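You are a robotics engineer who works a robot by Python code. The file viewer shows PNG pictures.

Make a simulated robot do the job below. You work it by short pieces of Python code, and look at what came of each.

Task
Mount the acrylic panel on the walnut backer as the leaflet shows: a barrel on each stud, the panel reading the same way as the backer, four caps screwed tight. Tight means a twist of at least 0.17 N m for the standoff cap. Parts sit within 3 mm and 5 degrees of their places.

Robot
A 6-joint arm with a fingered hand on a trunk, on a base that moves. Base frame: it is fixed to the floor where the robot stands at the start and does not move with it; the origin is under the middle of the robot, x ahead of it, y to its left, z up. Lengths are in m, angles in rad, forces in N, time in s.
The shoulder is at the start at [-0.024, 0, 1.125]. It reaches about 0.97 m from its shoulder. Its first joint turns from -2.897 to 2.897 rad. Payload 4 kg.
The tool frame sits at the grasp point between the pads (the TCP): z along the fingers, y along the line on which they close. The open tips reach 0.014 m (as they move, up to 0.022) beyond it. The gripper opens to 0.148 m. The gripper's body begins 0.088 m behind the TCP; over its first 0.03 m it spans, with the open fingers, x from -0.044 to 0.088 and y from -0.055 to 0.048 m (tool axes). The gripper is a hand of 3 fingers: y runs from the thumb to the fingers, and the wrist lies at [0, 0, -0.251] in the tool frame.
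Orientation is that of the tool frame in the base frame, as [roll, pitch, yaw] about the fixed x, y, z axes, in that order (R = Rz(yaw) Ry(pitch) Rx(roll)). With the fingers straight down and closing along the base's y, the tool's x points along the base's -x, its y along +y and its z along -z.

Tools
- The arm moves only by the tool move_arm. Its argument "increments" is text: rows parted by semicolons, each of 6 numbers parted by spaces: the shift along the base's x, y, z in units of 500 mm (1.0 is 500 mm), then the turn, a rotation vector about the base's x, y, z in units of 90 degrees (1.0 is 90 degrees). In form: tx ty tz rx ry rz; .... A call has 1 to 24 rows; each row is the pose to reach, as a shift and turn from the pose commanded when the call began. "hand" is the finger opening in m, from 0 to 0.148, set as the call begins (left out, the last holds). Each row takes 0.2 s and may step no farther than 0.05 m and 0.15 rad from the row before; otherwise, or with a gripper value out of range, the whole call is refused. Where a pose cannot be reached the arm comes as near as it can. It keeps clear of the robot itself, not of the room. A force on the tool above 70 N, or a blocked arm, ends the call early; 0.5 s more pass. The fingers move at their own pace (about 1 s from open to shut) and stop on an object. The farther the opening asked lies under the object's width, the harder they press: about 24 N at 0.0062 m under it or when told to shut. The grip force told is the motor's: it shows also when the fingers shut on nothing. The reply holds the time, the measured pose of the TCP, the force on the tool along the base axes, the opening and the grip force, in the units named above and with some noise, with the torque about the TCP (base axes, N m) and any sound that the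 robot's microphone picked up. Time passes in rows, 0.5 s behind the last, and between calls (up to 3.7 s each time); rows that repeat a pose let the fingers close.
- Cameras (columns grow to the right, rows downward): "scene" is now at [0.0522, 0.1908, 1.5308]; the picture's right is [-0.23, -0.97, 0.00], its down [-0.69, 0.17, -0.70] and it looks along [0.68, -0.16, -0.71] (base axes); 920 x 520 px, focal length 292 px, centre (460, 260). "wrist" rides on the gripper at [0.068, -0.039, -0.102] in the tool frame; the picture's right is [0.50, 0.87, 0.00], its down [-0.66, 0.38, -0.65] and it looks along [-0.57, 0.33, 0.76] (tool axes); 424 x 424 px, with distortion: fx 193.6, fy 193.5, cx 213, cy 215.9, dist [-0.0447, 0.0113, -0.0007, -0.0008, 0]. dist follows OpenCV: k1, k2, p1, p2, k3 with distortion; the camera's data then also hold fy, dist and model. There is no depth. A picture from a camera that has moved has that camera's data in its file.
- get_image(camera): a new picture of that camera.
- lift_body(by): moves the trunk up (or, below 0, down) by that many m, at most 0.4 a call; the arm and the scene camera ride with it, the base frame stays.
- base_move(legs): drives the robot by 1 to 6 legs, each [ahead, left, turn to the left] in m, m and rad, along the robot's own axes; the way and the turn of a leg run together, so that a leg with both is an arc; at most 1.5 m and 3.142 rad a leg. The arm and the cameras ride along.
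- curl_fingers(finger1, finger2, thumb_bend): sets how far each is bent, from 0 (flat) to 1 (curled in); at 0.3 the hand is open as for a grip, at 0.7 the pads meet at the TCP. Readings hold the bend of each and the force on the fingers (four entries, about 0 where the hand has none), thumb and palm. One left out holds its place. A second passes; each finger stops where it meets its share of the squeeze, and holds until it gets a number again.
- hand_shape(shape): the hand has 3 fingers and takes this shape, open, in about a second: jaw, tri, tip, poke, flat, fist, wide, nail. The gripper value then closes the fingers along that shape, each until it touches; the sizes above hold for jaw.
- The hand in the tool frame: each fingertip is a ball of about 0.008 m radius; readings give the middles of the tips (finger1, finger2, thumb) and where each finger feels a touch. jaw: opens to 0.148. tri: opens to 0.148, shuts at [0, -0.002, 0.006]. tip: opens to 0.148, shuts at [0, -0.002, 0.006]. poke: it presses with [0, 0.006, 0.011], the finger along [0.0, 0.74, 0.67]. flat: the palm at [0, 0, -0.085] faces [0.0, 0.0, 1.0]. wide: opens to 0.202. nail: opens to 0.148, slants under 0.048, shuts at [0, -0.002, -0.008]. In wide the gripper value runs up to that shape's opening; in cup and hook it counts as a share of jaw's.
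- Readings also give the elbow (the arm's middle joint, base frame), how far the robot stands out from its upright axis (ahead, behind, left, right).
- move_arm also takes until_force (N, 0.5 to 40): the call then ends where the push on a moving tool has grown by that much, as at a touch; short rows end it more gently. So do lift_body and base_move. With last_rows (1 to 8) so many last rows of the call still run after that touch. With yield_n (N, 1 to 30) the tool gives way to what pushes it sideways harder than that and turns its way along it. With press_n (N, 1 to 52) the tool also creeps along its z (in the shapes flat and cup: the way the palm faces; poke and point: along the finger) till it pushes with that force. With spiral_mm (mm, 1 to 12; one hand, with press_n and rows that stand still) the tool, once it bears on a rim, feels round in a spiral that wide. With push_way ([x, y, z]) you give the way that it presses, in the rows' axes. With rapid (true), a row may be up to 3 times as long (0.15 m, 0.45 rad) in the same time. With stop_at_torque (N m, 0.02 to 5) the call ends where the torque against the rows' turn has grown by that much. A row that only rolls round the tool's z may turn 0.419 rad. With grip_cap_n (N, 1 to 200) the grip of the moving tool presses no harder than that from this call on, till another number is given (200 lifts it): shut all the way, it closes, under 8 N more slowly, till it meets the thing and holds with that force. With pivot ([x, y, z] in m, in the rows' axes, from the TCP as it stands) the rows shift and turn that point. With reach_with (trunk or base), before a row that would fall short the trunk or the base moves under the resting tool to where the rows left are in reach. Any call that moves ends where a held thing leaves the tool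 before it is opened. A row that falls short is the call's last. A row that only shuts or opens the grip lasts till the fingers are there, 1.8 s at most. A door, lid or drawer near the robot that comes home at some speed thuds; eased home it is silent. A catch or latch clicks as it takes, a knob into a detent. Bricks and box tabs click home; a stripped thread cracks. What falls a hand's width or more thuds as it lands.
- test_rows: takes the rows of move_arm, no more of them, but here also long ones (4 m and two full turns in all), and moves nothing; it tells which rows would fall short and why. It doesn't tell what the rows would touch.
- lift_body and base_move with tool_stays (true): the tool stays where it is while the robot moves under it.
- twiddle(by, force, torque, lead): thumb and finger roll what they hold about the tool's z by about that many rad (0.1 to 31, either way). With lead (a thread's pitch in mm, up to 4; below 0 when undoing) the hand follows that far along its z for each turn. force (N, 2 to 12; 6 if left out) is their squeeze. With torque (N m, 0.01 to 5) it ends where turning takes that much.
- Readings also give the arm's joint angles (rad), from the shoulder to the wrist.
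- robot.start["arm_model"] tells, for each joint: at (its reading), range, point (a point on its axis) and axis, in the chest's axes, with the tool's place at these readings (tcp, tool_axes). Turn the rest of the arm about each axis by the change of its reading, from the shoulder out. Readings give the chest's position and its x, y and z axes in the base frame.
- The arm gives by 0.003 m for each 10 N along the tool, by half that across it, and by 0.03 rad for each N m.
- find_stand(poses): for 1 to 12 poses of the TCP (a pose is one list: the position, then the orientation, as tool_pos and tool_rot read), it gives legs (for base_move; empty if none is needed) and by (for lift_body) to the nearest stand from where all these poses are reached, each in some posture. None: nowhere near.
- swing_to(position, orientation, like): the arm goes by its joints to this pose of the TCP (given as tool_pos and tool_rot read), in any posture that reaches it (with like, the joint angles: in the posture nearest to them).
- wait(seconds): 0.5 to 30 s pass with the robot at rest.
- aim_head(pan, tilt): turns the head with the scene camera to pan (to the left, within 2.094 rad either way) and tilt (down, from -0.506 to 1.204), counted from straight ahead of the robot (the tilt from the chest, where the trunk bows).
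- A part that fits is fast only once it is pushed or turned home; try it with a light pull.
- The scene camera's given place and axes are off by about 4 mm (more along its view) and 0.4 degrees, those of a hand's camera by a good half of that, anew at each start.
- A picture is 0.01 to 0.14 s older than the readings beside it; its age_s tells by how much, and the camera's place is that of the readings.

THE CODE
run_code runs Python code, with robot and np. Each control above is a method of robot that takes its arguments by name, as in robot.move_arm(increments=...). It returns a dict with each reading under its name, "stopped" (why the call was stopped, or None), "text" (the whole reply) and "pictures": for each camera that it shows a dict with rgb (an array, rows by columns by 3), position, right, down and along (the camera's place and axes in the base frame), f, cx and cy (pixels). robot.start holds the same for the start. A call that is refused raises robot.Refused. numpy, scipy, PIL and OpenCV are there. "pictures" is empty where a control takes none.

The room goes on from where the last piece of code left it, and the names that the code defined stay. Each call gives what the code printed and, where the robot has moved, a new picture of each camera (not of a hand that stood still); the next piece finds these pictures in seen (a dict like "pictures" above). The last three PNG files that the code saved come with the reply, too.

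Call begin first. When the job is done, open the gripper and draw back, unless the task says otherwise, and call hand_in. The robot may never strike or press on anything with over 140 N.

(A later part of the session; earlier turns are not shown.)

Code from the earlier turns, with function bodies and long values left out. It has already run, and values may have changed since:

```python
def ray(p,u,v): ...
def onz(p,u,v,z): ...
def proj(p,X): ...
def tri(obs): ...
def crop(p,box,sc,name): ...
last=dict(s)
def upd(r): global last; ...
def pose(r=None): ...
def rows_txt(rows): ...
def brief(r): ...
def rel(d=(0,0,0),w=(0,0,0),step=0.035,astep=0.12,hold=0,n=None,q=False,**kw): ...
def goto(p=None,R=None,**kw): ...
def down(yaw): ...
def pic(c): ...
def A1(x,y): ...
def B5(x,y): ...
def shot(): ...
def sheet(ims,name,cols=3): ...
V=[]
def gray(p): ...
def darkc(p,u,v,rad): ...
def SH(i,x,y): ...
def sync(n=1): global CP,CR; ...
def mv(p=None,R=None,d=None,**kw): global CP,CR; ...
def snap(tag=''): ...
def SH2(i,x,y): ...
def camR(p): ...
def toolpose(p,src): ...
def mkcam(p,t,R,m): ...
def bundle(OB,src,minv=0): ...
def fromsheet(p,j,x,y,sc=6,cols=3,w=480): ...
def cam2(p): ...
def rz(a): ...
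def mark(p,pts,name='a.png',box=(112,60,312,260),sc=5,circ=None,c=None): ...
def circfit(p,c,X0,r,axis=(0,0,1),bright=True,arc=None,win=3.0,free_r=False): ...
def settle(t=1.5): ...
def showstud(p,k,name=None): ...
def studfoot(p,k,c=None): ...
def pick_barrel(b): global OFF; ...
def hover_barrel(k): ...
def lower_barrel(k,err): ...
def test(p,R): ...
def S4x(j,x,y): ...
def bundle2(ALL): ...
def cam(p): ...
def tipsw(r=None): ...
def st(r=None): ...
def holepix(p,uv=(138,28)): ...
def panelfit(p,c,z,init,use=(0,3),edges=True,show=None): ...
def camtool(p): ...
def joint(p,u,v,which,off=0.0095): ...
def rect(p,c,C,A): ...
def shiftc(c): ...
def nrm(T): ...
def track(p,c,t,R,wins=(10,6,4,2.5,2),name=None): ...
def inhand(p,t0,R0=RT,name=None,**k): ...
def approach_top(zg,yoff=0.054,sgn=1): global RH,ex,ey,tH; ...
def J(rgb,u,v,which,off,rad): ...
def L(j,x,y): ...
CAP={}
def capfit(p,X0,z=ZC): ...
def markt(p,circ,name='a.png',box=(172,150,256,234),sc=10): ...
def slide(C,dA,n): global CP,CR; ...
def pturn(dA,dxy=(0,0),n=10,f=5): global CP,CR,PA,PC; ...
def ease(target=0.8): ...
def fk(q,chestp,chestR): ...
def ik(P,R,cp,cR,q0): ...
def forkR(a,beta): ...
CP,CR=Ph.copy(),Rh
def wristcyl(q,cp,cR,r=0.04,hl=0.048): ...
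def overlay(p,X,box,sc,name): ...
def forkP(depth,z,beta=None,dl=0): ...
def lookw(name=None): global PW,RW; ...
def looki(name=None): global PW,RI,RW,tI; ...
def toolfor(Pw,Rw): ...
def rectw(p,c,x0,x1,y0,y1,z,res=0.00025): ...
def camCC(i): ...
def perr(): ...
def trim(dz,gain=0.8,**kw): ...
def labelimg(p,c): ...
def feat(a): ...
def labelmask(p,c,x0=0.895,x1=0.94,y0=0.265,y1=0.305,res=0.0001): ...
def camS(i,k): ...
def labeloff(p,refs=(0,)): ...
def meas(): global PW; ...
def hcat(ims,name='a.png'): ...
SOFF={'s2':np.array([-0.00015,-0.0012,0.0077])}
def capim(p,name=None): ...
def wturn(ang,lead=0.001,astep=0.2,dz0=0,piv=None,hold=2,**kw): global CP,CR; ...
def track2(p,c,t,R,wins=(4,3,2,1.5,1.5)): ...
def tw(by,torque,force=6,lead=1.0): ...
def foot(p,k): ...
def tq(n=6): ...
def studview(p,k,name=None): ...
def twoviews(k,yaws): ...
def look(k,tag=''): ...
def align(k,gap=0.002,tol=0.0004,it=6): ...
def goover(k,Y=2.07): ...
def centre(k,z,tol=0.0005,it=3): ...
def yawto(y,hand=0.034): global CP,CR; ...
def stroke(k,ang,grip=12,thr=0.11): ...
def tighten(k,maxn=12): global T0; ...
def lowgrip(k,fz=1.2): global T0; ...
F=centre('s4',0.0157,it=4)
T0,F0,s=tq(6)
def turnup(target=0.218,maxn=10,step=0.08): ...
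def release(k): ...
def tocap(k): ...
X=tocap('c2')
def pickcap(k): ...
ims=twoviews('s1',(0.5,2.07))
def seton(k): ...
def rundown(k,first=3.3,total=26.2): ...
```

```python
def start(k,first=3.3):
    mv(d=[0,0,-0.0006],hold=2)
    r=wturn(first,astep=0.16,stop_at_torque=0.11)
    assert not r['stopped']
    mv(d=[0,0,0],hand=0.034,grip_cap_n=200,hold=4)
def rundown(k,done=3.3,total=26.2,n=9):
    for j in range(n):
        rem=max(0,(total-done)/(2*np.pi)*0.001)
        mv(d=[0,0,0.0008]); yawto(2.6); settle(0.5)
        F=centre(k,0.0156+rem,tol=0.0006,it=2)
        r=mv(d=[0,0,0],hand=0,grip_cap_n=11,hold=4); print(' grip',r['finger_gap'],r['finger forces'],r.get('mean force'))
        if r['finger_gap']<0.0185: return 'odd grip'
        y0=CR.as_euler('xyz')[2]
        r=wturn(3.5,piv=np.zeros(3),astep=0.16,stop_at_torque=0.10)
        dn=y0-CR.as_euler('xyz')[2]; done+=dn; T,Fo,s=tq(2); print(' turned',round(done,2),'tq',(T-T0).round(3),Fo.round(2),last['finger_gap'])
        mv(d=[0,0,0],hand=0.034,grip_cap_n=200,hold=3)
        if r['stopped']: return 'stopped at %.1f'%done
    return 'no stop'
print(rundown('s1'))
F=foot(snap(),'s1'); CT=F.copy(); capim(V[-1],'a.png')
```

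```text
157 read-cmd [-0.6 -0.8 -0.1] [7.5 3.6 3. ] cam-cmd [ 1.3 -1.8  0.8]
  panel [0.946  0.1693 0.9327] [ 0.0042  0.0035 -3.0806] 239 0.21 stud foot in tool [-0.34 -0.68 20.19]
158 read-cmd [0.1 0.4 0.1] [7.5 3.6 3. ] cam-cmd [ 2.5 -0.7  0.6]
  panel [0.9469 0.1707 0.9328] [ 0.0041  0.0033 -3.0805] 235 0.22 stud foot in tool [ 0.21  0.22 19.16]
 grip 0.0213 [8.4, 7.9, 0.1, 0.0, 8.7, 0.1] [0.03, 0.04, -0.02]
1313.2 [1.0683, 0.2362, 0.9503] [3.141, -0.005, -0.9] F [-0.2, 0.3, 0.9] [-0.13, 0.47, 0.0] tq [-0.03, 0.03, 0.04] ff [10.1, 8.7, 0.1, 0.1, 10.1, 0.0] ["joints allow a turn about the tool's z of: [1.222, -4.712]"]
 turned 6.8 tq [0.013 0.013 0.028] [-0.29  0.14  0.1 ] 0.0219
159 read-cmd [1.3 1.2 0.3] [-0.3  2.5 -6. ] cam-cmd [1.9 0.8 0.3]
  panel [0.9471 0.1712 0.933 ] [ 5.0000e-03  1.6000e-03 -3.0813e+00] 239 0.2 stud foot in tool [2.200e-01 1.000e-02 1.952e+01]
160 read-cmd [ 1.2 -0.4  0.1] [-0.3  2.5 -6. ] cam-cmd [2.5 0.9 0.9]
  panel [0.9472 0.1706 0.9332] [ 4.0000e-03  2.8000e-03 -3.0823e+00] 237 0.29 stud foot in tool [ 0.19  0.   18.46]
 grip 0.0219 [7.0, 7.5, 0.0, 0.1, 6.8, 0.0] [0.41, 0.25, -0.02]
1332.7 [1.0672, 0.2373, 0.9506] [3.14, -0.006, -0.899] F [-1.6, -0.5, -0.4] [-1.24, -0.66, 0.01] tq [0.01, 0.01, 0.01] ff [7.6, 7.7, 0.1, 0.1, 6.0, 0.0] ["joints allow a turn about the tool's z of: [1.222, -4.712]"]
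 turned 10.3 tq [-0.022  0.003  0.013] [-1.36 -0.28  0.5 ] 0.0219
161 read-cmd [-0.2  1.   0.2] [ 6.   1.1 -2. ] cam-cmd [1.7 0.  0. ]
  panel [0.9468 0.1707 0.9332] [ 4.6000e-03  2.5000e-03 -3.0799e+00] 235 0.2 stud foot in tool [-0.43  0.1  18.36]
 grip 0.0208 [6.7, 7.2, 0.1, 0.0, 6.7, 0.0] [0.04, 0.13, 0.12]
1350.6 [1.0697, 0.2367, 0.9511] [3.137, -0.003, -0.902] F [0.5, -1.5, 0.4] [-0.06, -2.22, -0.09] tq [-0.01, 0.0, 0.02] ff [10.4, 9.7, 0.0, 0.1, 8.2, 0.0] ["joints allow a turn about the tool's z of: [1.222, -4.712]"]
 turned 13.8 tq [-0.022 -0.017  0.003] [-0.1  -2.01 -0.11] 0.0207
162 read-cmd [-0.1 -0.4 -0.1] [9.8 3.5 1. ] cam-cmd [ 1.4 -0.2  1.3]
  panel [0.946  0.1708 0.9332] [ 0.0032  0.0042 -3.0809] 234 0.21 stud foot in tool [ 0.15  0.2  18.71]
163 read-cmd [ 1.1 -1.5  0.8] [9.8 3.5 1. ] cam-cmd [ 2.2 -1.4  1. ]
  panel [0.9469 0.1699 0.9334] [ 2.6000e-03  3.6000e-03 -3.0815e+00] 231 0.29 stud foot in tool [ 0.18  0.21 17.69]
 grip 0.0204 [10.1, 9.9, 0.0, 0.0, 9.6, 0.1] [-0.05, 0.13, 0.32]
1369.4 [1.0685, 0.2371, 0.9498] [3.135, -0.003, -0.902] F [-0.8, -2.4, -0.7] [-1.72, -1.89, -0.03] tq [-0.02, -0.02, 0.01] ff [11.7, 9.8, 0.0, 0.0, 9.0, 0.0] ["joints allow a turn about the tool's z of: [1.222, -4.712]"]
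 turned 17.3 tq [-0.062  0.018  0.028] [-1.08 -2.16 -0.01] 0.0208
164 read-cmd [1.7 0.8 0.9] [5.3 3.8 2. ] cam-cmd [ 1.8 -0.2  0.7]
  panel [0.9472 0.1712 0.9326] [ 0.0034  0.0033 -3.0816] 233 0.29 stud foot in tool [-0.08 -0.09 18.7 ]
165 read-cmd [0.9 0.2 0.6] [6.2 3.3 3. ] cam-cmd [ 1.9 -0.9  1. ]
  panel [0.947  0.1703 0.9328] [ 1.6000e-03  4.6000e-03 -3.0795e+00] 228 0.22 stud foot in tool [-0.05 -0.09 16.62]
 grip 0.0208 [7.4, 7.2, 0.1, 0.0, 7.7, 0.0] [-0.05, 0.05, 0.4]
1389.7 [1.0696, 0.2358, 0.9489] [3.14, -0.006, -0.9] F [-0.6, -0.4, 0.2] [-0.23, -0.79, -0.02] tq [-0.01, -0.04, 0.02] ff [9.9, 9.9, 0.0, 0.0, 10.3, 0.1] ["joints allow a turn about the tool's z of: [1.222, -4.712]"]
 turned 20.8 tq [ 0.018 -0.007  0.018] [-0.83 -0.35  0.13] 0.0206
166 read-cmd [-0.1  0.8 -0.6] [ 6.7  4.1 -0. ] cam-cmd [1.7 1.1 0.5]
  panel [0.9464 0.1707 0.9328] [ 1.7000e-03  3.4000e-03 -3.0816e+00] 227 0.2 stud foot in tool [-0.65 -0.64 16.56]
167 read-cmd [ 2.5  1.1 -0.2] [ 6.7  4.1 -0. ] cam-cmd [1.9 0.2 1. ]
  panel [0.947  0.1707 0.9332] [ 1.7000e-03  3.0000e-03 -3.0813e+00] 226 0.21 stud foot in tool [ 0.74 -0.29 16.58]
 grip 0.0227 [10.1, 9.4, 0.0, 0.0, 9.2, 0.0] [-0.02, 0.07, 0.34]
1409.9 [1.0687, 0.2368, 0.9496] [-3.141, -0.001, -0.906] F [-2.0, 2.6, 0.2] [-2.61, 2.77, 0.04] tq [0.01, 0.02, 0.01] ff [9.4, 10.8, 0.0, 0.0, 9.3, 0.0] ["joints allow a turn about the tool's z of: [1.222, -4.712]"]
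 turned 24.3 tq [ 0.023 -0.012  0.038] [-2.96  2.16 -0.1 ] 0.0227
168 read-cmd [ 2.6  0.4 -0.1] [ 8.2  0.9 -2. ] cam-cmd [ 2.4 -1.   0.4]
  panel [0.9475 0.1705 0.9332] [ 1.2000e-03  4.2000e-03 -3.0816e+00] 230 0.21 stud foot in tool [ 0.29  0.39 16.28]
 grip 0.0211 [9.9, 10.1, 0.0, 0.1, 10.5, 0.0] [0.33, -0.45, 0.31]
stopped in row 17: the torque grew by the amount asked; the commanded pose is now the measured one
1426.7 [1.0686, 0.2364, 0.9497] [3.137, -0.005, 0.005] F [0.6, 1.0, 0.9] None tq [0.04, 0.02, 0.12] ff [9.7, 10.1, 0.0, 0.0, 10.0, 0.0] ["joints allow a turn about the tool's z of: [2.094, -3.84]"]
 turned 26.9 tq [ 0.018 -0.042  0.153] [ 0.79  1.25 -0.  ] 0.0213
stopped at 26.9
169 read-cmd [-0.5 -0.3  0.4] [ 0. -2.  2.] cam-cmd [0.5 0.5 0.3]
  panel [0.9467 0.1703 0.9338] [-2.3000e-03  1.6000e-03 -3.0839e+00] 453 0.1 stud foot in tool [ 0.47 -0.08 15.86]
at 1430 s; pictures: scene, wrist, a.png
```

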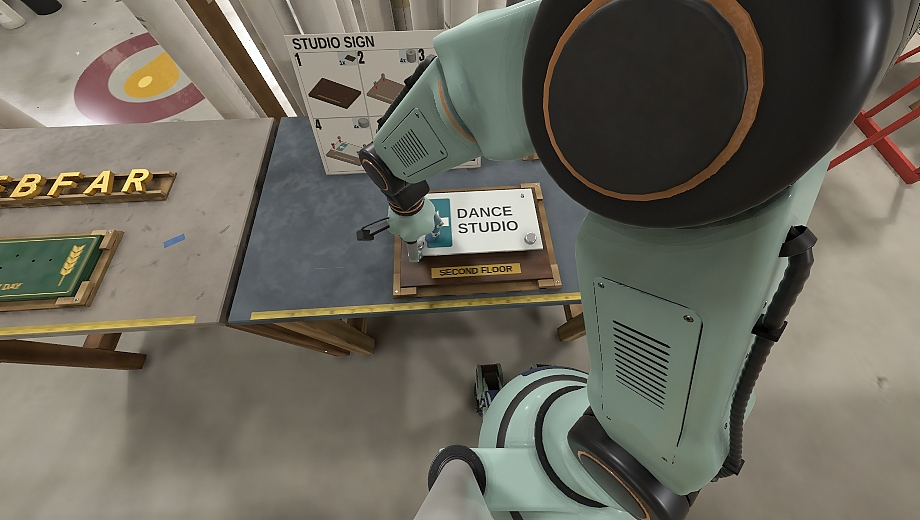

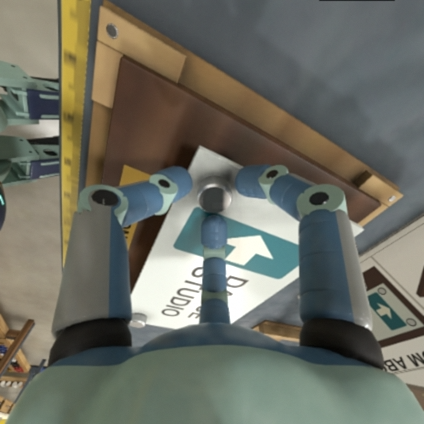

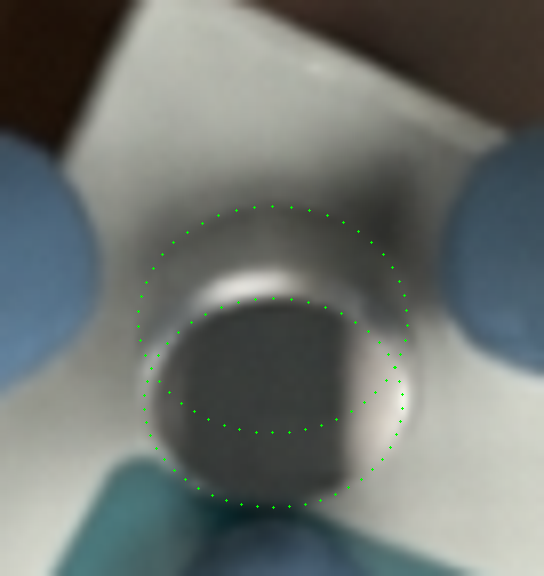

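```python
def firmgrip(k,z=0.0155):
    global T0
    F=centre(k,z,it=4); r=settle(0.6); st(r)
    assert abs(r['mean force'][2])<1.0
    T0,F0,s=tq(8); print('base',T0.round(3),F0.round(2))
    r=mv(d=[0,0,0],hand=0,grip_cap_n=10,hold=4); print(r['finger_gap'])
    assert r['finger_gap']>0.0185
    r=mv(d=[0,0,-0.0008],hold=2); r=settle(0.6); st(r)
    r=mv(d=[0,0,0],hand=0,grip_cap_n=200,hold=4); r=settle(1); st(r); print(r['finger_gap'],r['gripper_force'])
    assert r['finger_gap']>0.0185
firmgrip('s1'); turnup(maxn=10)
```

```text
170 read-cmd [-0.5 -0.3  0.4] [ 0. -2.  2.] cam-cmd [0.5 0.5 0.3]
  panel [0.9467 0.1704 0.9338] [-2.500e-03  1.600e-03 -3.084e+00] 453 0.1 stud foot in tool [ 0.48 -0.09 15.84]
1431.0 pos [1.0681, 0.2361, 0.9501] mf [-0.06, -0.21, 0.1] tq [0.01, -0.01, -0.01] ff [0.0, 0.1, 0.1, 0.0, 0.1, 0.0] 
   tips [[0.0216, 0.0118, 0.005], [-0.0211, 0.0116, 0.0062], [0.0001, -0.0249, 0.0059]] 
   touch None
base [ 0.011  0.008 -0.001] [0.13 0.05 0.11]
0.022
1437.9 pos [1.0681, 0.2362, 0.9495] mf [-0.03, 0.19, -0.35] tq [0.02, 0.04, -0.05] ff [8.2, 8.4, 0.1, 0.0, 9.2, 0.1] 
   tips [[0.0163, 0.0085, 0.0051], [-0.0154, 0.0088, 0.0049], [0.0002, -0.0188, 0.006]] 
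   touch [[0.0118, 0.0057, 0.0051], [-0.0103, 0.0058, 0.0049], [-0.0004, -0.0111, 0.006]]
1440.0 pos [1.0683, 0.236, 0.9493] mf [0.52, -0.18, -0.01] tq [0.04, -0.02, -0.03] ff [21.0, 20.4, 0.1, 0.0, 22.3, 0.0] 
   tips [[0.0147, 0.0092, 0.0053], [-0.014, 0.0079, 0.0053], [-0.0006, -0.0171, 0.0051]] 
   touch [[0.0112, 0.0064, 0.0051], [-0.0102, 0.0063, 0.005], [-0.0006, -0.0122, 0.006]]
0.022 23.8
1440.6 [1.0682, 0.2361, 0.9489] [3.136, -0.007, -0.07] F [-1.8, -0.3, 0.1] None tq [0.03, -0.01, 0.01] ff [21.7, 20.4, 0.1, 0.0, 22.3, 0.0] ["joints allow a turn about the tool's z of: [2.094, -3.84]"]
0    tq [ 0.015 -0.003  0.075] [-0.97 -0.37  0.01] 0.022 [0.0046, 0.0058, 0.0049]
1443.7 [1.068, 0.2363, 0.9488] [3.138, -0.005, -0.148] F [-0.7, -0.2, 0.3] None tq [0.03, 0.05, 0.1] ff [23.2, 19.4, 0.1, 0.1, 22.5, 0.1] ["joints allow a turn about the tool's z of: [1.92, -3.84]"]
1    tq [ 0.007 -0.006  0.133] [-0.34  0.5  -0.01] 0.0219 [0.0052, 0.0044, 0.0046]
1447.7 [1.0691, 0.236, 0.9493] [3.139, -0.001, -0.227] F [-0.9, 0.8, -0.7] None tq [0.0, 0.0, 0.15] ff [20.3, 18.8, 0.0, 0.1, 19.9, 0.1] ["joints allow a turn about the tool's z of: [1.92, -4.014]"]
2    tq [-0.019  0.008  0.001] [-0.5  -0.96  7.  ] 0.0208 [0.0118, 0.0109, 0.0107]
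FINAL [-0.031  0.007  0.01 ] [-0.58 -0.93  6.8 ]
1455.3 pos [1.0684, 0.2365, 0.9533] mf [-0.82, -0.97, 7.13] tq [0.0, 0.01, 0.01] ff [25.6, 18.3, 0.0, 0.0, 26.8, 0.1] 
   tips [[0.0115, 0.0085, 0.0028], [-0.0144, 0.0038, 0.0041], [0.0001, -0.0107, 0.0019]] 
   touch [[0.0093, 0.0073, 0.0102], [-0.0097, 0.004, 0.0117], [0.0002, -0.0113, 0.0105]]
at 1455 s; pictures: scene, wrist
```

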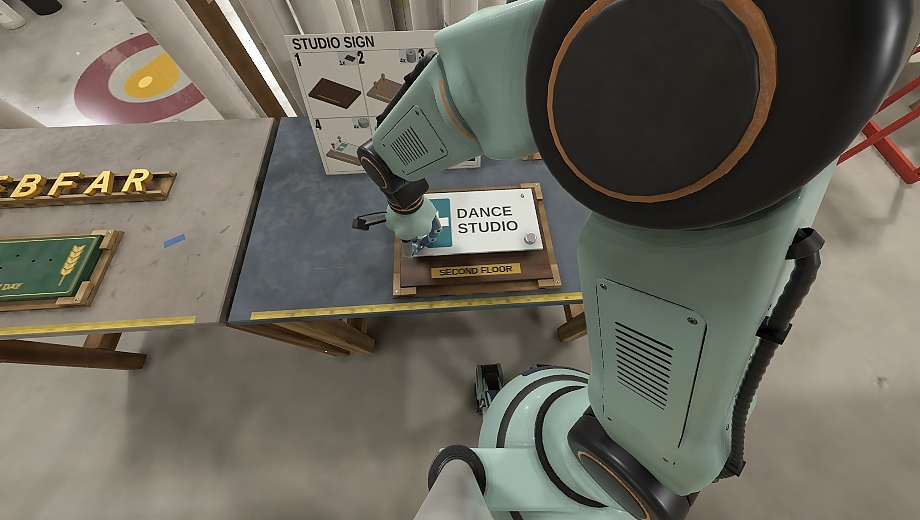

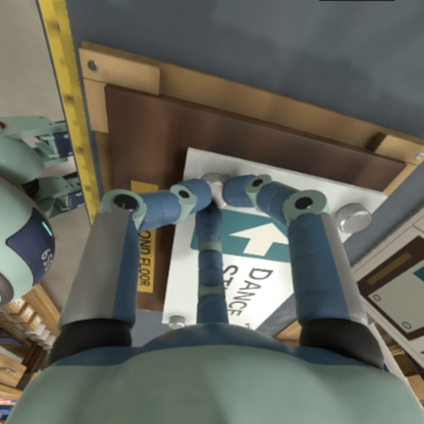

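```python
r=mv(d=[0,0,0],hand=0.036,hold=4); st(r)
r=mv(d=[0,0,0.004],hand=0.034,hold=2); yawto(0.2); settle(0.5)
def firmgrip(k,z=0.0152):
    global T0
    for i in range(6):
        F=foot(snap(),k); d=F-[0,0,z]
        if np.linalg.norm(d[:2])<0.0006 and -0.0005<d[2]<0.0003: break
        mv(d=CR.apply(d*[0.7,0.7,0.8]),hold=1); settle(0.5)
    r=settle(0.6); st(r)
    if r['mean force'][2]>0.7: mv(d=[0,0,0.0005],hold=1); r=settle(0.6); st(r)
    assert abs(r['mean force'][2])<1.0
    T0,F0,s=tq(8); print('base',T0.round(3),F0.round(2))
    r=mv(d=[0,0,0],hand=0,grip_cap_n=10,hold=4); print(r['finger_gap'])
    assert r['finger_gap']>0.0185
    for i in range(6):
        r=mv(d=[0,0,-0.0004],hold=1); r=settle(0.6); print('  ',r['tool_pos'],r['mean force'],r['finger_gap'])
        if r['mean force'][2]>1.5: break
    r=mv(d=[0,0,0],hand=0,grip_cap_n=200,hold=4); r=settle(1); st(r); print(r['finger_gap'],r['gripper_force'])
    foot(snap(),k)
    assert r['finger_gap']>0.0185
firmgrip('s1')
```

```text
1458.1 pos [1.0693, 0.2361, 0.9528] mf [-0.09, -0.03, -0.03] tq [0.0, 0.0, 0.05] ff [0.0, 0.0, 0.0, 0.0, 0.1, 0.0] 
   tips [[0.0215, 0.013, 0.0053], [-0.0221, 0.0137, 0.0063], [-0.0002, -0.0266, 0.0064]] 
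   touch None
171 read-cmd [-1.5  1.4 -0.3] [-2.1 -2.5  5. ] cam-cmd [-2.4  0.5  1.6]
  panel [0.9465 0.1706 0.9339] [-3.5000e-03 -2.0000e-04 -3.0826e+00] 593 0.1 stud foot in tool [ 1.91  0.76 19.33]
172 read-cmd [-0.4  0.4 -0.6] [-2.1 -2.5  5. ] cam-cmd [-1.2  1.7  0.2]
  panel [0.9472 0.1704 0.9328] [-3.000e-03 -1.000e-04 -3.083e+00] 581 0.1 stud foot in tool [ 0.02  0.44 16.33]
173 read-cmd [-0.1  1.9  1. ] [-2.1 -2.5  5. ] cam-cmd [-1.6  0.  -0.1]
  panel [0.9471 0.1711 0.9335] [-2.500e-03  0.000e+00 -3.084e+00] 576 0.1 stud foot in tool [ 0.21 -0.53 15.36]
1464.6 pos [1.07, 0.2377, 0.9497] mf [0.23, 0.01, -0.11] tq [0.02, -0.01, 0.0] ff [0.1, 0.0, 0.0, 0.1, 0.0, 0.1] 
   tips [[0.022, 0.0115, 0.006], [-0.0221, 0.0137, 0.0063], [0.0005, -0.0246, 0.0059]] 
   touch None
base [-0.001  0.001  0.002] [ 0.17  0.09 -0.08]
0.019
   [1.0685, 0.2359, 0.9489] [0.1, -0.28, 0.21] 0.0191
   [1.0685, 0.2359, 0.9488] [-0.21, 0.02, -0.19] 0.0191
   [1.0684, 0.2343, 0.948] [-1.87, 1.47, 0.16] 0.0204
   [1.0682, 0.2346, 0.9479] [-0.56, 0.77, -0.12] 0.0202
   [1.0698, 0.236, 0.9477] [-0.82, 0.28, 4.58] 0.0199
1478.5 pos [1.0692, 0.2367, 0.9488] mf [0.62, 0.31, 1.03] tq [-0.06, -0.04, 0.02] ff [19.4, 20.0, 0.0, 0.0, 20.6, 0.1] 
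   tips [[0.011, 0.0078, 0.0028], [-0.0119, 0.0073, 0.005], [0.0001, -0.0156, 0.0045]] 
   touch [[0.0092, 0.0073, 0.0086], [-0.0112, 0.0051, 0.0076], [0.0004, -0.0128, 0.0043]]
0.0189 24.0
174 read-cmd [-0.9  0.9  2.1] [-4.9 -4.1  4. ] cam-cmd [-0.9  0.2  1.2]
  panel [0.9459 0.1709 0.9344] [-3.2000e-03 -1.1000e-03 -3.0844e+00] 568 0.1 stud foot in tool [-0.85 -1.15 13.84]
at 1479 s; pictures: scene, wrist
```

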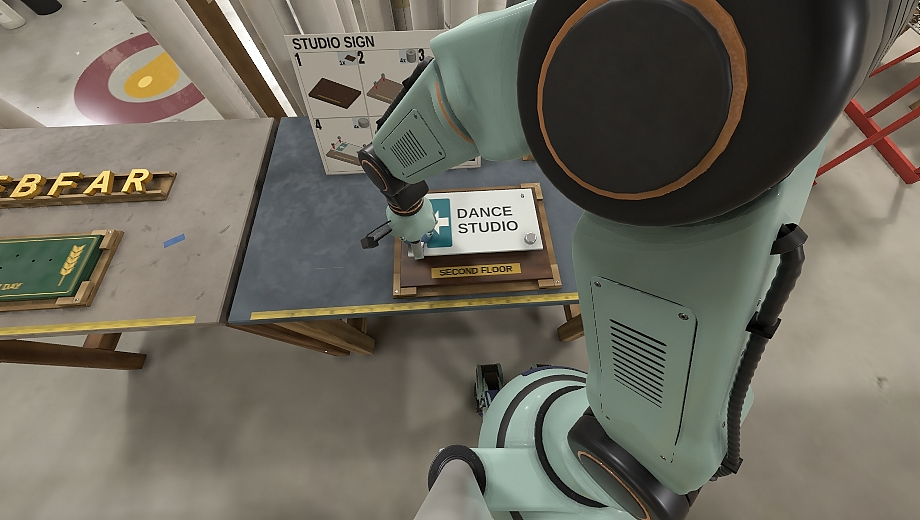

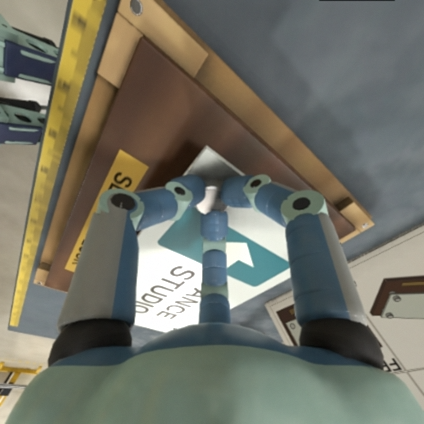

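```python
r=mv(d=[0,0,0],hand=0.036,hold=4); st(r)
r=mv(d=[0,0,0.004],hand=0.034,hold=2); settle(0.5)
def tipr(r=None):
    T=np.array((r or last)['fingertips']); return np.linalg.norm(T[:,:2]-T[:,:2].mean(0),axis=1).mean()
def firmgrip(k,z=0.0152,z2=0.0146):
    global T0
    for i in range(7):
        F=foot(snap(),k); d=F-[0,0,z]
        if np.linalg.norm(d[:2])<0.0007 and -0.0004<d[2]<0.0004: break
        mv(d=CR.apply(d*[0.7,0.7,0.7]),hold=1); settle(0.5)
    r=settle(0.6); st(r)
    assert abs(r['mean force'][2])<1.0
    T0,F0,s=tq(8); print('base',T0.round(3),F0.round(2))
    r=mv(d=[0,0,0],hand=0,grip_cap_n=200,hold=4); r=settle(1); st(r); print(r['finger_gap'],r['gripper_force'],tipr())
    assert tipr()>0.0158
    for i in range(5):
        F=foot(snap(),k); print('  ',last['tool_pos'],last['mean force'],last['finger_gap'],tipr())
        if F[2]<z2 or last['mean force'][2]>1.5: break
        mv(d=[0,0,-0.0003],hold=1)
    st()
firmgrip('s1')
```

```text
1480.8 pos [1.0689, 0.2365, 0.9493] mf [-0.02, -0.27, 1.73] tq [-0.09, 0.06, 0.01] ff [0.0, 0.1, 0.0, 0.0, 0.1, 0.0] 
   tips [[0.0222, 0.0137, 0.0068], [-0.0229, 0.0127, 0.0056], [0.0001, -0.0253, 0.0066]] 
   touch None
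175 read-cmd [-0.4  0.5  0.5] [-0.4 -1.1  3. ] cam-cmd [-1.2  1.7  0. ]
  panel [0.9464 0.171  0.9335] [-2.8000e-03 -9.0000e-04 -3.0842e+00] 588 0.1 stud foot in tool [-0.51 -0.51 17.34]
176 read-cmd [-0.7  1.  -0.3] [-0.4 -1.1  3. ] cam-cmd [-0.7  0.6  0.7]
  panel [0.946  0.171  0.9336] [-2.7000e-03 -1.6000e-03 -3.0841e+00] 580 0.1 stud foot in tool [-0.53 -0.5  15.77]
177 read-cmd [0.5 0.8 0. ] [-0.4 -1.1  3. ] cam-cmd [-0.3  2.1  2.6]
  panel [0.9465 0.1709 0.9341] [-3.8000e-03 -1.0000e-03 -3.0836e+00] 577 0.1 stud foot in tool [-0.76  0.51 15.78]
178 read-cmd [ 0.9  1.6 -0.8] [-0.4 -1.1  3. ] cam-cmd [ 0.3  1.5 -0.2]
  panel [0.9472 0.1713 0.9331] [-3.4000e-03 -1.1000e-03 -3.0848e+00] 574 0.1 stud foot in tool [ 0.12  0.05 14.62]
179 read-cmd [ 0.1  2.2 -0.1] [-0.4 -1.1  3. ] cam-cmd [0.6 1.9 1. ]
  panel [0.9469 0.1718 0.9335] [-3.0000e-03 -1.3000e-03 -3.0852e+00] 582 0.1 stud foot in tool [ 0.08  0.06 15.66]
180 read-cmd [ 0.4 -0.3  0.3] [-0.4 -1.1  3. ] cam-cmd [ 0.  -0.3  1. ]
  panel [0.9469 0.1704 0.9344] [-3.3000e-03 -1.2000e-03 -3.0847e+00] 577 0.1 stud foot in tool [ 0.29 -0.94 14.65]
181 read-cmd [ 0.1  0.  -0.5] [-0.4 -1.1  3. ] cam-cmd [0.4 1.1 0.3]
  panel [0.9471 0.1709 0.9339] [-3.7000e-03 -5.0000e-04 -3.0843e+00] 576 0.1 stud foot in tool [ 0.11  0.03 14.58]
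1493.7 pos [1.0672, 0.2376, 0.9472] mf [0.01, 0.2, -0.01] tq [0.01, 0.03, -0.01] ff [0.0, 0.1, 0.0, 0.0, 0.0, 0.0] 
   tips [[0.0225, 0.0119, 0.0059], [-0.0227, 0.0118, 0.0063], [0.0001, -0.0244, 0.006]] 
   touch None
base [-0.004 -0.004 -0.009] [-0.07  0.    0.07]
1500.7 pos [1.0691, 0.2369, 0.9483] mf [-0.13, 2.64, 0.13] tq [0.05, -0.02, -0.01] ff [20.1, 21.1, 0.1, 0.0, 23.0, 0.1] 
   tips [[0.0144, 0.0096, 0.0052], [-0.0153, 0.0087, 0.0051], [-0.0001, -0.016, 0.0057]] 
   touch [[0.0105, 0.0069, 0.0049], [-0.0113, 0.007, 0.005], [-0.0005, -0.0113, 0.0062]]
0.0199 23.8 0.016962001118488387
182 read-cmd [ 0.   0.3 -1. ] [-0.4 -1.1  3. ] cam-cmd [0.4 1.6 0.3]
  panel [0.9471 0.1707 0.9337] [-3.600e-03 -3.000e-04 -3.085e+00] 565 0.1 stud foot in tool [-0.04  0.78 14.97]
   [1.0691, 0.2369, 0.9483] [-0.07, 2.8, -0.15] 0.02 0.016962001118488387
183 read-cmd [ 0.3  0.1 -0.8] [ 1.8 -0.7  3. ] cam-cmd [0.7 1.5 0.4]
  panel [0.947  0.1707 0.9336] [-4.1000e-03 -3.0000e-04 -3.0847e+00] 568 0.1 stud foot in tool [-0.37  0.56 14.86]
   [1.0694, 0.2367, 0.9482] [-1.59, 3.15, -0.21] 0.0199 0.017010059128476848
184 read-cmd [ 0.2  0.1 -0.6] [ 0.6 -0.9  3. ] cam-cmd [0.5 1.4 0.7]
  panel [0.947  0.1706 0.9336] [-3.8000e-03 -3.0000e-04 -3.0847e+00] 568 0.1 stud foot in tool [-0.23  0.55 14.79]
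   [1.0693, 0.2367, 0.9481] [-0.36, 3.37, 0.16] 0.0199 0.017010059128476848
185 read-cmd [ 0.2  0.1 -0.3] [ 0.6 -0.9  3. ] cam-cmd [0.5 1.5 1. ]
  panel [0.947  0.1707 0.9336] [-3.8000e-03 -4.0000e-04 -3.0849e+00] 568 0.1 stud foot in tool [-0.27  0.56 14.81]
   [1.0693, 0.2367, 0.9481] [-0.75, 3.43, -0.39] 0.02 0.017096357165423442
186 read-cmd [ 0.1  0.3 -0.2] [ 0.6 -0.9  3. ] cam-cmd [-0.4  1.4 -0.1]
  panel [0.9465 0.1704 0.9333] [-3.800e-03 -1.200e-03 -3.085e+00] 564 0.1 stud foot in tool [-0.27  0.77 14.51]
   [1.0692, 0.2369, 0.9479] [0.28, 1.36, 1.89] 0.02 0.017031118918341068
1505.1 pos [1.0692, 0.2369, 0.9479] mf [0.28, 1.36, 1.89] tq [0.06, 0.06, 0.02] ff [21.3, 23.2, 0.0, 0.0, 23.9, 0.0] 
   tips [[0.0151, 0.0092, 0.005], [-0.0153, 0.0087, 0.0051], [0.0001, -0.0158, 0.0052]] 
   touch [[0.0106, 0.0065, 0.0047], [-0.0105, 0.0056, 0.0041], [0.0, -0.0115, 0.0055]]
at 1505 s; pictures: scene, wrist
```

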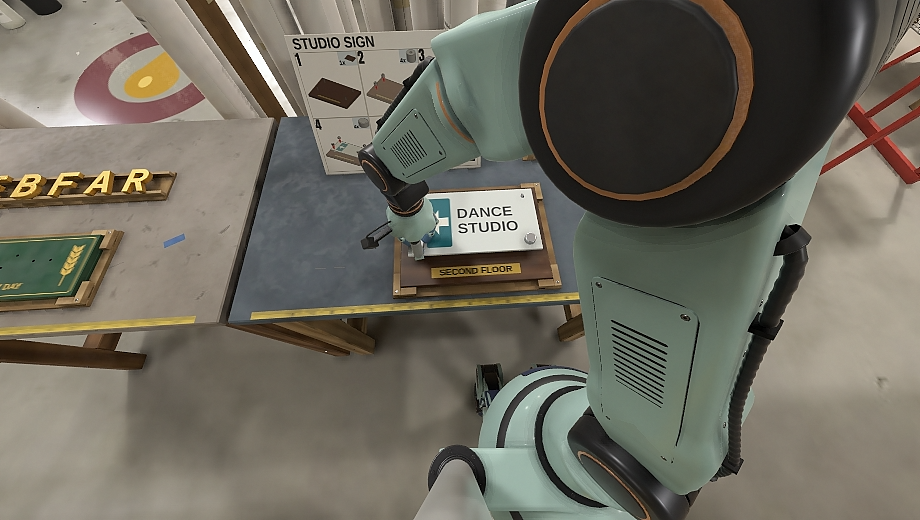

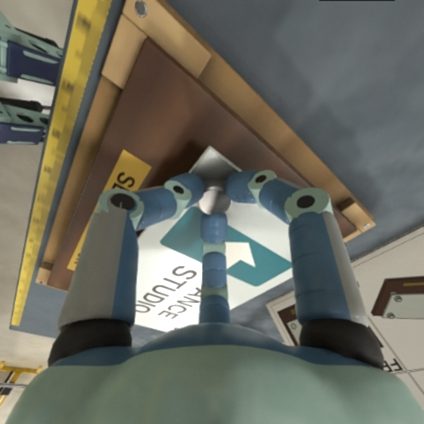

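```python
def turnup(target=0.218,maxn=12,step=0.07):
    hist=[]
    for i in range(maxn):
        r=wturn(step,lead=0,piv=np.zeros(3),hold=1)
        T,Fo,s=tq(4); hist.append((T-T0)[2]); print(i,'   tq',(T-T0).round(3),Fo.round(2),round(tipr(),4),[round(x[2],4) if x else None for x in (last.get('touch') or [])])
        if Fo[2]>5.5 or tipr()<0.0152 or np.linalg.norm(Fo[:2])>8: print('BAD GRIP'); return False
        if hist[-1]>0.25: break
        if len(hist)>=2 and np.mean(hist[-2:])>target: break
    T,Fo,s=tq(10); print('FINAL',(T-T0).round(3),Fo.round(2)); st(); return True
ok=turnup()
if not ok: r=mv(d=[0,0,0],hand=0.036,hold=4); st(r)
```

```text
1505.8 [1.0692, 0.237, 0.948] [-3.141, -0.002, 0.136] F [-2.7, -0.2, -0.3] None tq [-0.02, 0.03, 0.11] ff [21.6, 23.6, 0.1, 0.0, 23.0, 0.1] ["joints allow a turn about the tool's z of: [2.269, -3.665]"]
0    tq [0.021 0.019 0.159] [-2.48 -0.61  0.26] 0.0168 [0.005, 0.0049, 0.0052]
1508.5 [1.0692, 0.2369, 0.9482] [-3.141, 0.0, 0.07] F [-3.6, 0.1, 0.4] None tq [-0.01, 0.02, 0.2] ff [22.4, 23.5, 0.0, 0.0, 23.7, 0.1] ["joints allow a turn about the tool's z of: [2.269, -3.665]"]
1    tq [-0.004  0.049  0.181] [-3.29 -0.66  0.35] 0.0165 [0.0053, 0.0055, 0.0044]
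1511.0 [1.069, 0.2369, 0.9482] [-3.14, 0.003, -0.002] F [-2.8, 0.0, 0.4] None tq [0.0, 0.05, 0.15] ff [23.7, 22.3, 0.1, 0.0, 24.1, 0.0] ["joints allow a turn about the tool's z of: [2.094, -3.84]"]
2    tq [-0.006  0.046  0.189] [-3.55 -0.32 -0.02] 0.0171 [0.0051, 0.0047, 0.0044]
1513.7 [1.069, 0.2369, 0.9483] [-3.139, 0.004, -0.072] F [-3.1, 0.1, 0.1] None tq [0.01, 0.01, 0.16] ff [22.9, 22.4, 0.1, 0.0, 23.9, 0.0] ["joints allow a turn about the tool's z of: [2.094, -3.84]"]
3    tq [-0.016  0.024  0.189] [-2.92 -0.06 -0.1 ] 0.0178 [0.0051, 0.005, 0.005]
1516.5 [1.069, 0.237, 0.9482] [-3.137, -0.001, -0.14] F [-3.4, 0.0, 0.5] None tq [-0.01, 0.03, 0.23] ff [23.3, 22.7, 0.0, 0.1, 23.5, 0.0] ["joints allow a turn about the tool's z of: [1.92, -3.84]"]
4    tq [0.006 0.041 0.224] [-2.52 -0.16 -0.02] 0.0173 [0.0047, 0.0053, 0.005]
1519.1 [1.0691, 0.237, 0.9483] [-3.14, 0.001, -0.211] F [-0.5, -0.1, -0.3] None tq [0.02, 0.0, 0.23] ff [24.1, 21.3, 0.0, 0.0, 23.6, 0.0] ["joints allow a turn about the tool's z of: [1.92, -4.014]"]
5    tq [0.019 0.021 0.209] [-0.19 -0.15  0.14] 0.0175 [0.0057, 0.0057, 0.0058]
1521.7 [1.0688, 0.2371, 0.9484] [-3.138, 0.003, -0.281] F [-0.4, -0.2, 0.1] None tq [0.0, 0.05, 0.25] ff [25.2, 19.8, 0.0, 0.0, 22.8, 0.0] ["joints allow a turn about the tool's z of: [1.92, -4.014]"]
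6    tq [0.006 0.014 0.234] [-0.74  0.22  0.34] 0.0173 [0.0049, 0.005, 0.006]
FINAL [0.014 0.017 0.196] [0.37 0.74 0.25]
1528.8 pos [1.069, 0.2374, 0.9485] mf [0.04, 1.56, 0.35] tq [0.03, 0.06, 0.08] ff [25.0, 19.6, 0.0, 0.0, 21.5, 0.1] 
   tips [[0.0157, 0.0091, 0.0046], [-0.0143, 0.0087, 0.0052], [0.0007, -0.0167, 0.006]] 
   touch [[0.0118, 0.0071, 0.0048], [-0.0111, 0.0062, 0.005], [0.0014, -0.011, 0.0063]]
at 1529 s; pictures: scene, wrist
```

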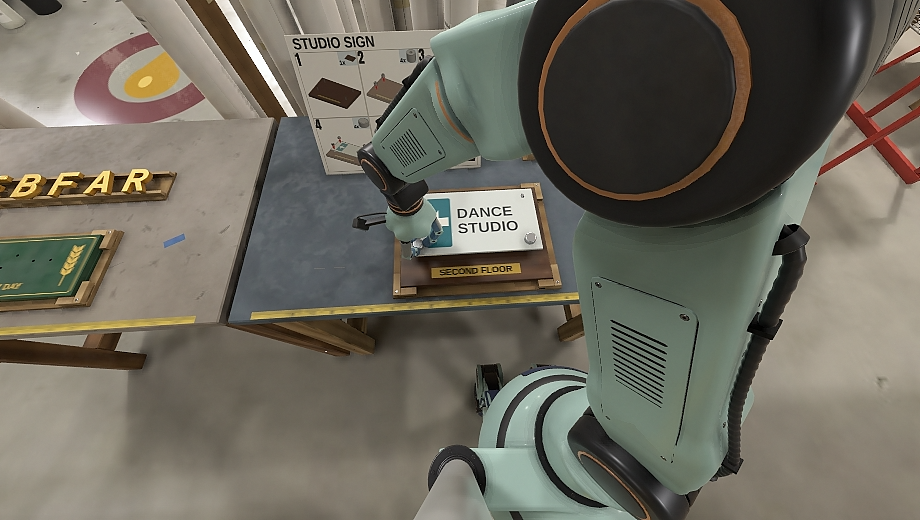

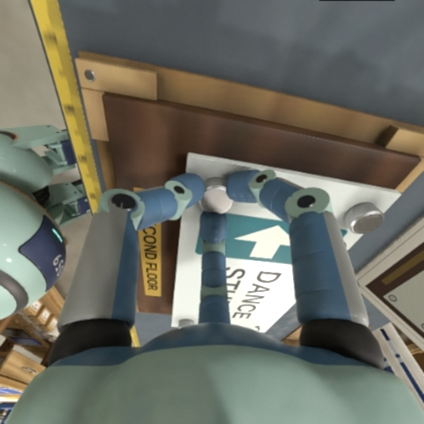

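```python
KNOWN=('t','tool_pos','tool_rot','wrist_force','wrist_torque','finger_gap','gripper_force','shape','bend','finger forces','fingertips','joint angles','elbow','trunk travel left (down, up)','robot x, y, heading','stands out','chest position','chest axes','head pan, tilt','mean force','touch',"joints allow a turn about the tool's z of")
def upd(r):
    global last
    if 'tool_pos' in r:
        last=r
        ex=[l for l in r['text'].split('\n') if l.split(':')[0] not in KNOWN and not l.startswith('stopped')]
        if ex: print('NOTE',ex)
    return r
T,Fo,s=tq(3); print((T-T0).round(3),Fo.round(2))
for i in range(4):
    r=wturn(0.05,lead=0,piv=np.zeros(3),hold=1)
    T,Fo,s=tq(4); print(i,'   tq',(T-T0).round(3),Fo.round(2),round(tipr(),4))
    if Fo[2]>5.5 or tipr()<0.0152 or (T-T0)[2]>0.225: break
r=mv(d=[0,0,0],hand=0.036,hold=4); st(r)
```

```text
[0.014 0.044 0.149] [0.08 2.05 0.44]
1531.2 [1.0689, 0.2374, 0.9483] [-3.138, 0.004, -0.331] F [-1.0, 2.8, 1.9] None tq [0.03, 0.0, 0.19] ff [26.0, 18.7, 0.1, 0.1, 23.1, 0.0] ["joints allow a turn about the tool's z of: [1.745, -4.189]"]
0    tq [0.031 0.004 0.196] [0.17 3.42 2.2 ] 0.0173
1534.2 [1.0693, 0.2383, 0.9485] [-3.138, 0.004, -0.376] F [0.2, 3.0, 2.2] None tq [0.05, 0.02, 0.13] ff [23.8, 22.4, 0.0, 0.1, 21.6, 0.0] ["joints allow a turn about the tool's z of: [1.745, -4.189]"]
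1    tq [0.001 0.034 0.156] [0.48 3.08 1.73] 0.0166
1537.1 [1.0697, 0.2385, 0.9484] [-3.141, 0.007, -0.43] F [1.3, 1.0, 1.7] None tq [-0.01, 0.05, 0.19] ff [24.2, 23.3, 0.0, 0.1, 20.8, 0.0] ["joints allow a turn about the tool's z of: [1.745, -4.189]"]
2    tq [-0.001  0.039  0.191] [0.5  1.11 2.68] 0.0165
1540.0 [1.0694, 0.2382, 0.9484] [-3.139, 0.002, -0.475] F [3.0, 3.1, 3.0] None tq [-0.02, 0.03, 0.28] ff [24.2, 23.3, 0.0, 0.0, 21.8, 0.0] ["joints allow a turn about the tool's z of: [1.571, -4.189]"]
3    tq [0.029 0.016 0.269] [2.84 2.46 3.25] 0.0165
1544.7 pos [1.0696, 0.2384, 0.9488] mf [0.22, -0.31, 3.84] tq [0.01, -0.02, 0.03] ff [0.0, 0.1, 0.0, 0.1, 0.0, 0.0] 
   tips [[0.0228, 0.0128, 0.0061], [-0.023, 0.0124, 0.0061], [0.0, -0.0262, 0.0055]] 
   touch None
at 1545 s; pictures: scene, wrist
```

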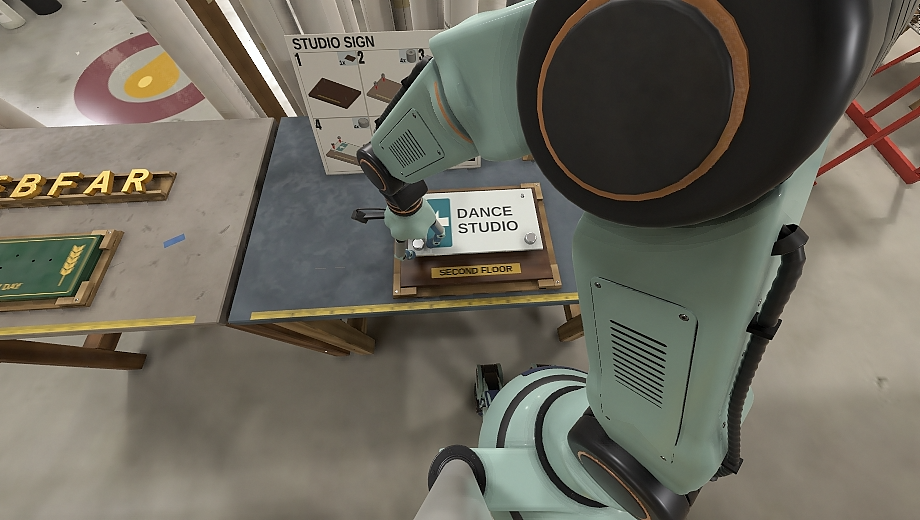

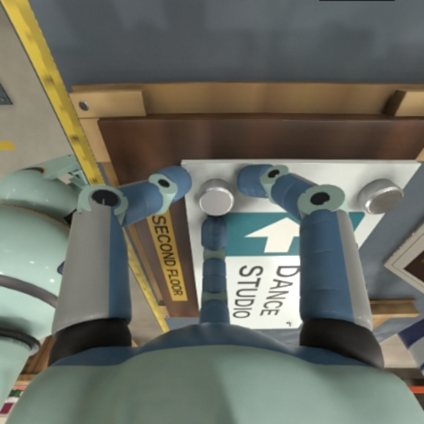

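```python
release('s1'); X=tocap('c3')
```

```text
187 read-cmd [ 0.6 -1.1 -0.5] [ 2.8 -0.3  4. ] cam-cmd [ 0.1 -0.8  0.8]
  panel [0.9467 0.1703 0.9336] [ 1.0000e-04  2.3000e-03 -3.0846e+00] 668 0.1 stud foot in tool [-0.32 -0.47 44.35]
188 read-cmd [ 0.1  1.8 -0.4] [ 1.3 -1.6 -3. ] cam-cmd [1.5 2.5 1.5]
[0.4812052  0.05058477 0.8895    ] 0.012399064017918736 0.00016745736799875406
at 1557 s; pictures: scene, wrist, b.png, a.png
```

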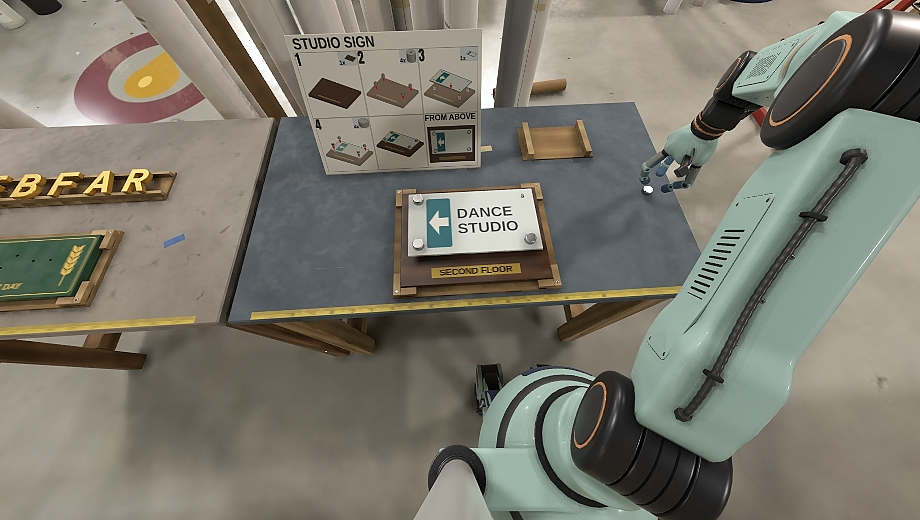

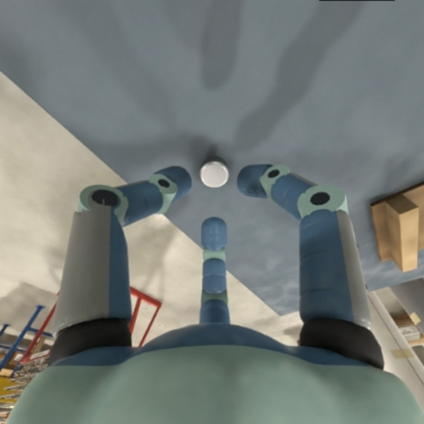

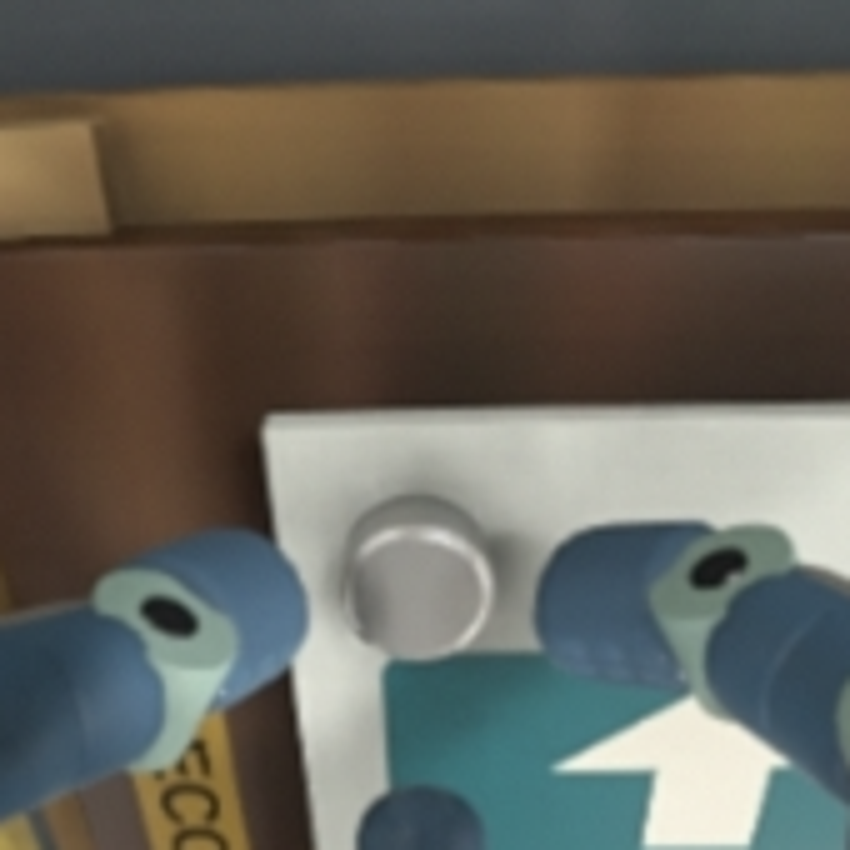

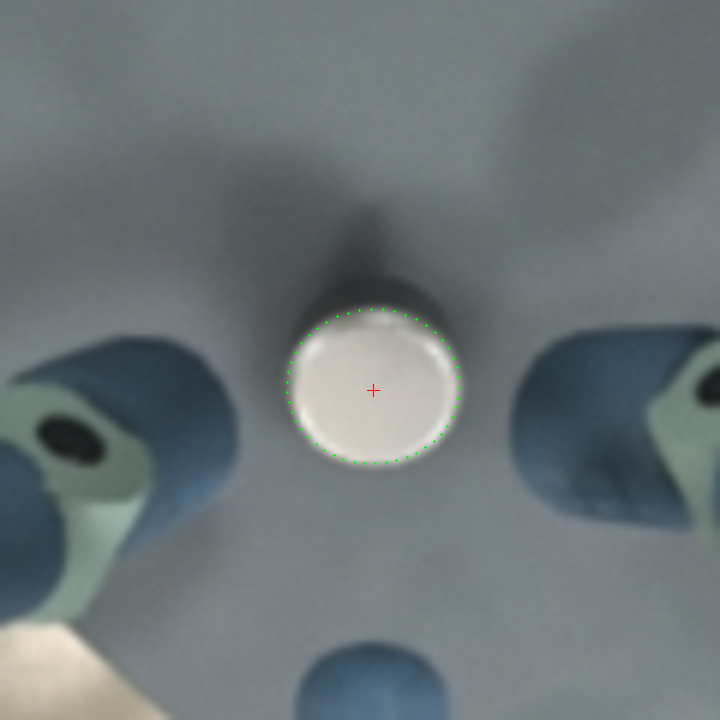

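```python
CAP['c3']=X
CT=np.array([0.0005,0.0003,0.0152])
pickcap('c3')
mv(p=[CP[0],CP[1],1.0],step=0.02); sync(2)
ims=twoviews('s3',(0.5,2.07)); hcat([ims[0],ims[2],ims[1],ims[3]]); st()
```

```text
189 read-cmd [-0.9 -0.9  1.1] [ 0. -0.  0.] cam-cmd [-2.3 -0.5  1.3]
cap [0.4796615  0.04940298 0.8895    ] 0.011743344003704203 0.0001292047734995673 tool [0.47961023 0.04974204 0.90917962]
190 read-cmd [-1.2  1.4  1.7] [ 0. -0.  0.] cam-cmd [-0.9  1.7  1.3]
191 read-cmd [-0.8 -0.   0.9] [ 0. -0.  0.] cam-cmd [-0.7  0.2  1.1]
192 read-cmd [-1.  -0.6  0.9] [ 0. -0.  0.] cam-cmd [-0.9 -1.7  1.8]
193 read-cmd [-1.  -0.7  1.7] [ 0. -0.  0.] cam-cmd [-0.9 -1.7  2.6]
194 read-cmd [-1.1 -0.7  2.5] [ 0. -0.  0.] cam-cmd [-1.3 -1.2  2.2]
touched
1567.3 pos [0.4803, 0.0496, 0.8956] mf None tq [-0.03, -0.02, 0.0] ff [0.0, 0.1, 0.0, 0.0, 0.1, 0.0] 
   tips [[0.0228, 0.0128, 0.0061], [-0.023, 0.0124, 0.0061], [0.0, -0.0262, 0.0055]] 
   touch None
1568.7 pos [0.4804, 0.0496, 0.8957] mf [0.12, 0.4, 0.76] tq [0.03, -0.02, 0.0] ff [6.4, 4.8, 0.1, 0.0, 5.5, 0.0] 
   tips [[0.017, 0.0103, 0.0061], [-0.0151, 0.0093, 0.005], [0.0001, -0.017, 0.0065]] 
   touch [[0.0112, 0.007, 0.007], [-0.0106, 0.0063, 0.0053], [-0.0001, -0.0121, 0.0062]]
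0.0207
1569.8 pos [0.481, 0.0493, 0.9191] mf [0.23, 0.01, -0.19] tq [0.01, -0.02, -0.01] ff [5.6, 4.7, 0.0, 0.0, 5.5, 0.0] 
   tips [[0.017, 0.0103, 0.0061], [-0.0151, 0.0093, 0.005], [0.0001, -0.017, 0.0065]] 
   touch [[0.0112, 0.007, 0.0064], [-0.0104, 0.0069, 0.0057], [0.0001, -0.0119, 0.0058]]
195 read-cmd [-2.3 -1.4  3.9] [-1.9  4.7  6. ] cam-cmd [-2.1 -0.9  3.6]
s3 panel [0.9463 0.1707 0.9329] 0.0572 145 0.1 hole [0.825  0.1037 0.9331] lat [ 0.85 -0.52  0.  ]
196 read-cmd [-0.4 -0.4  2.7] [ 1.2 -2.3 -2. ] cam-cmd [-0.7 -0.8  3.4]
s3 panel [0.9467 0.1703 0.9334] 0.0554 253 0.1 hole [0.8252 0.1034 0.9342] lat [0.48 0.88 0.  ]
1583.0 pos [0.844, 0.0893, 0.9747] mf [0.19, 0.34, 0.08] tq [-0.01, -0.03, 0.01] ff [5.9, 4.3, 0.0, 0.0, 5.1, 0.0] 
   tips [[0.0157, 0.0105, 0.0062], [-0.016, 0.0093, 0.0059], [0.0001, -0.017, 0.0065]] 
   touch [[0.0115, 0.0078, 0.0058], [-0.0101, 0.0068, 0.0063], [0.0002, -0.0118, 0.0062]]
at 1583 s; pictures: scene, wrist, a.png
```

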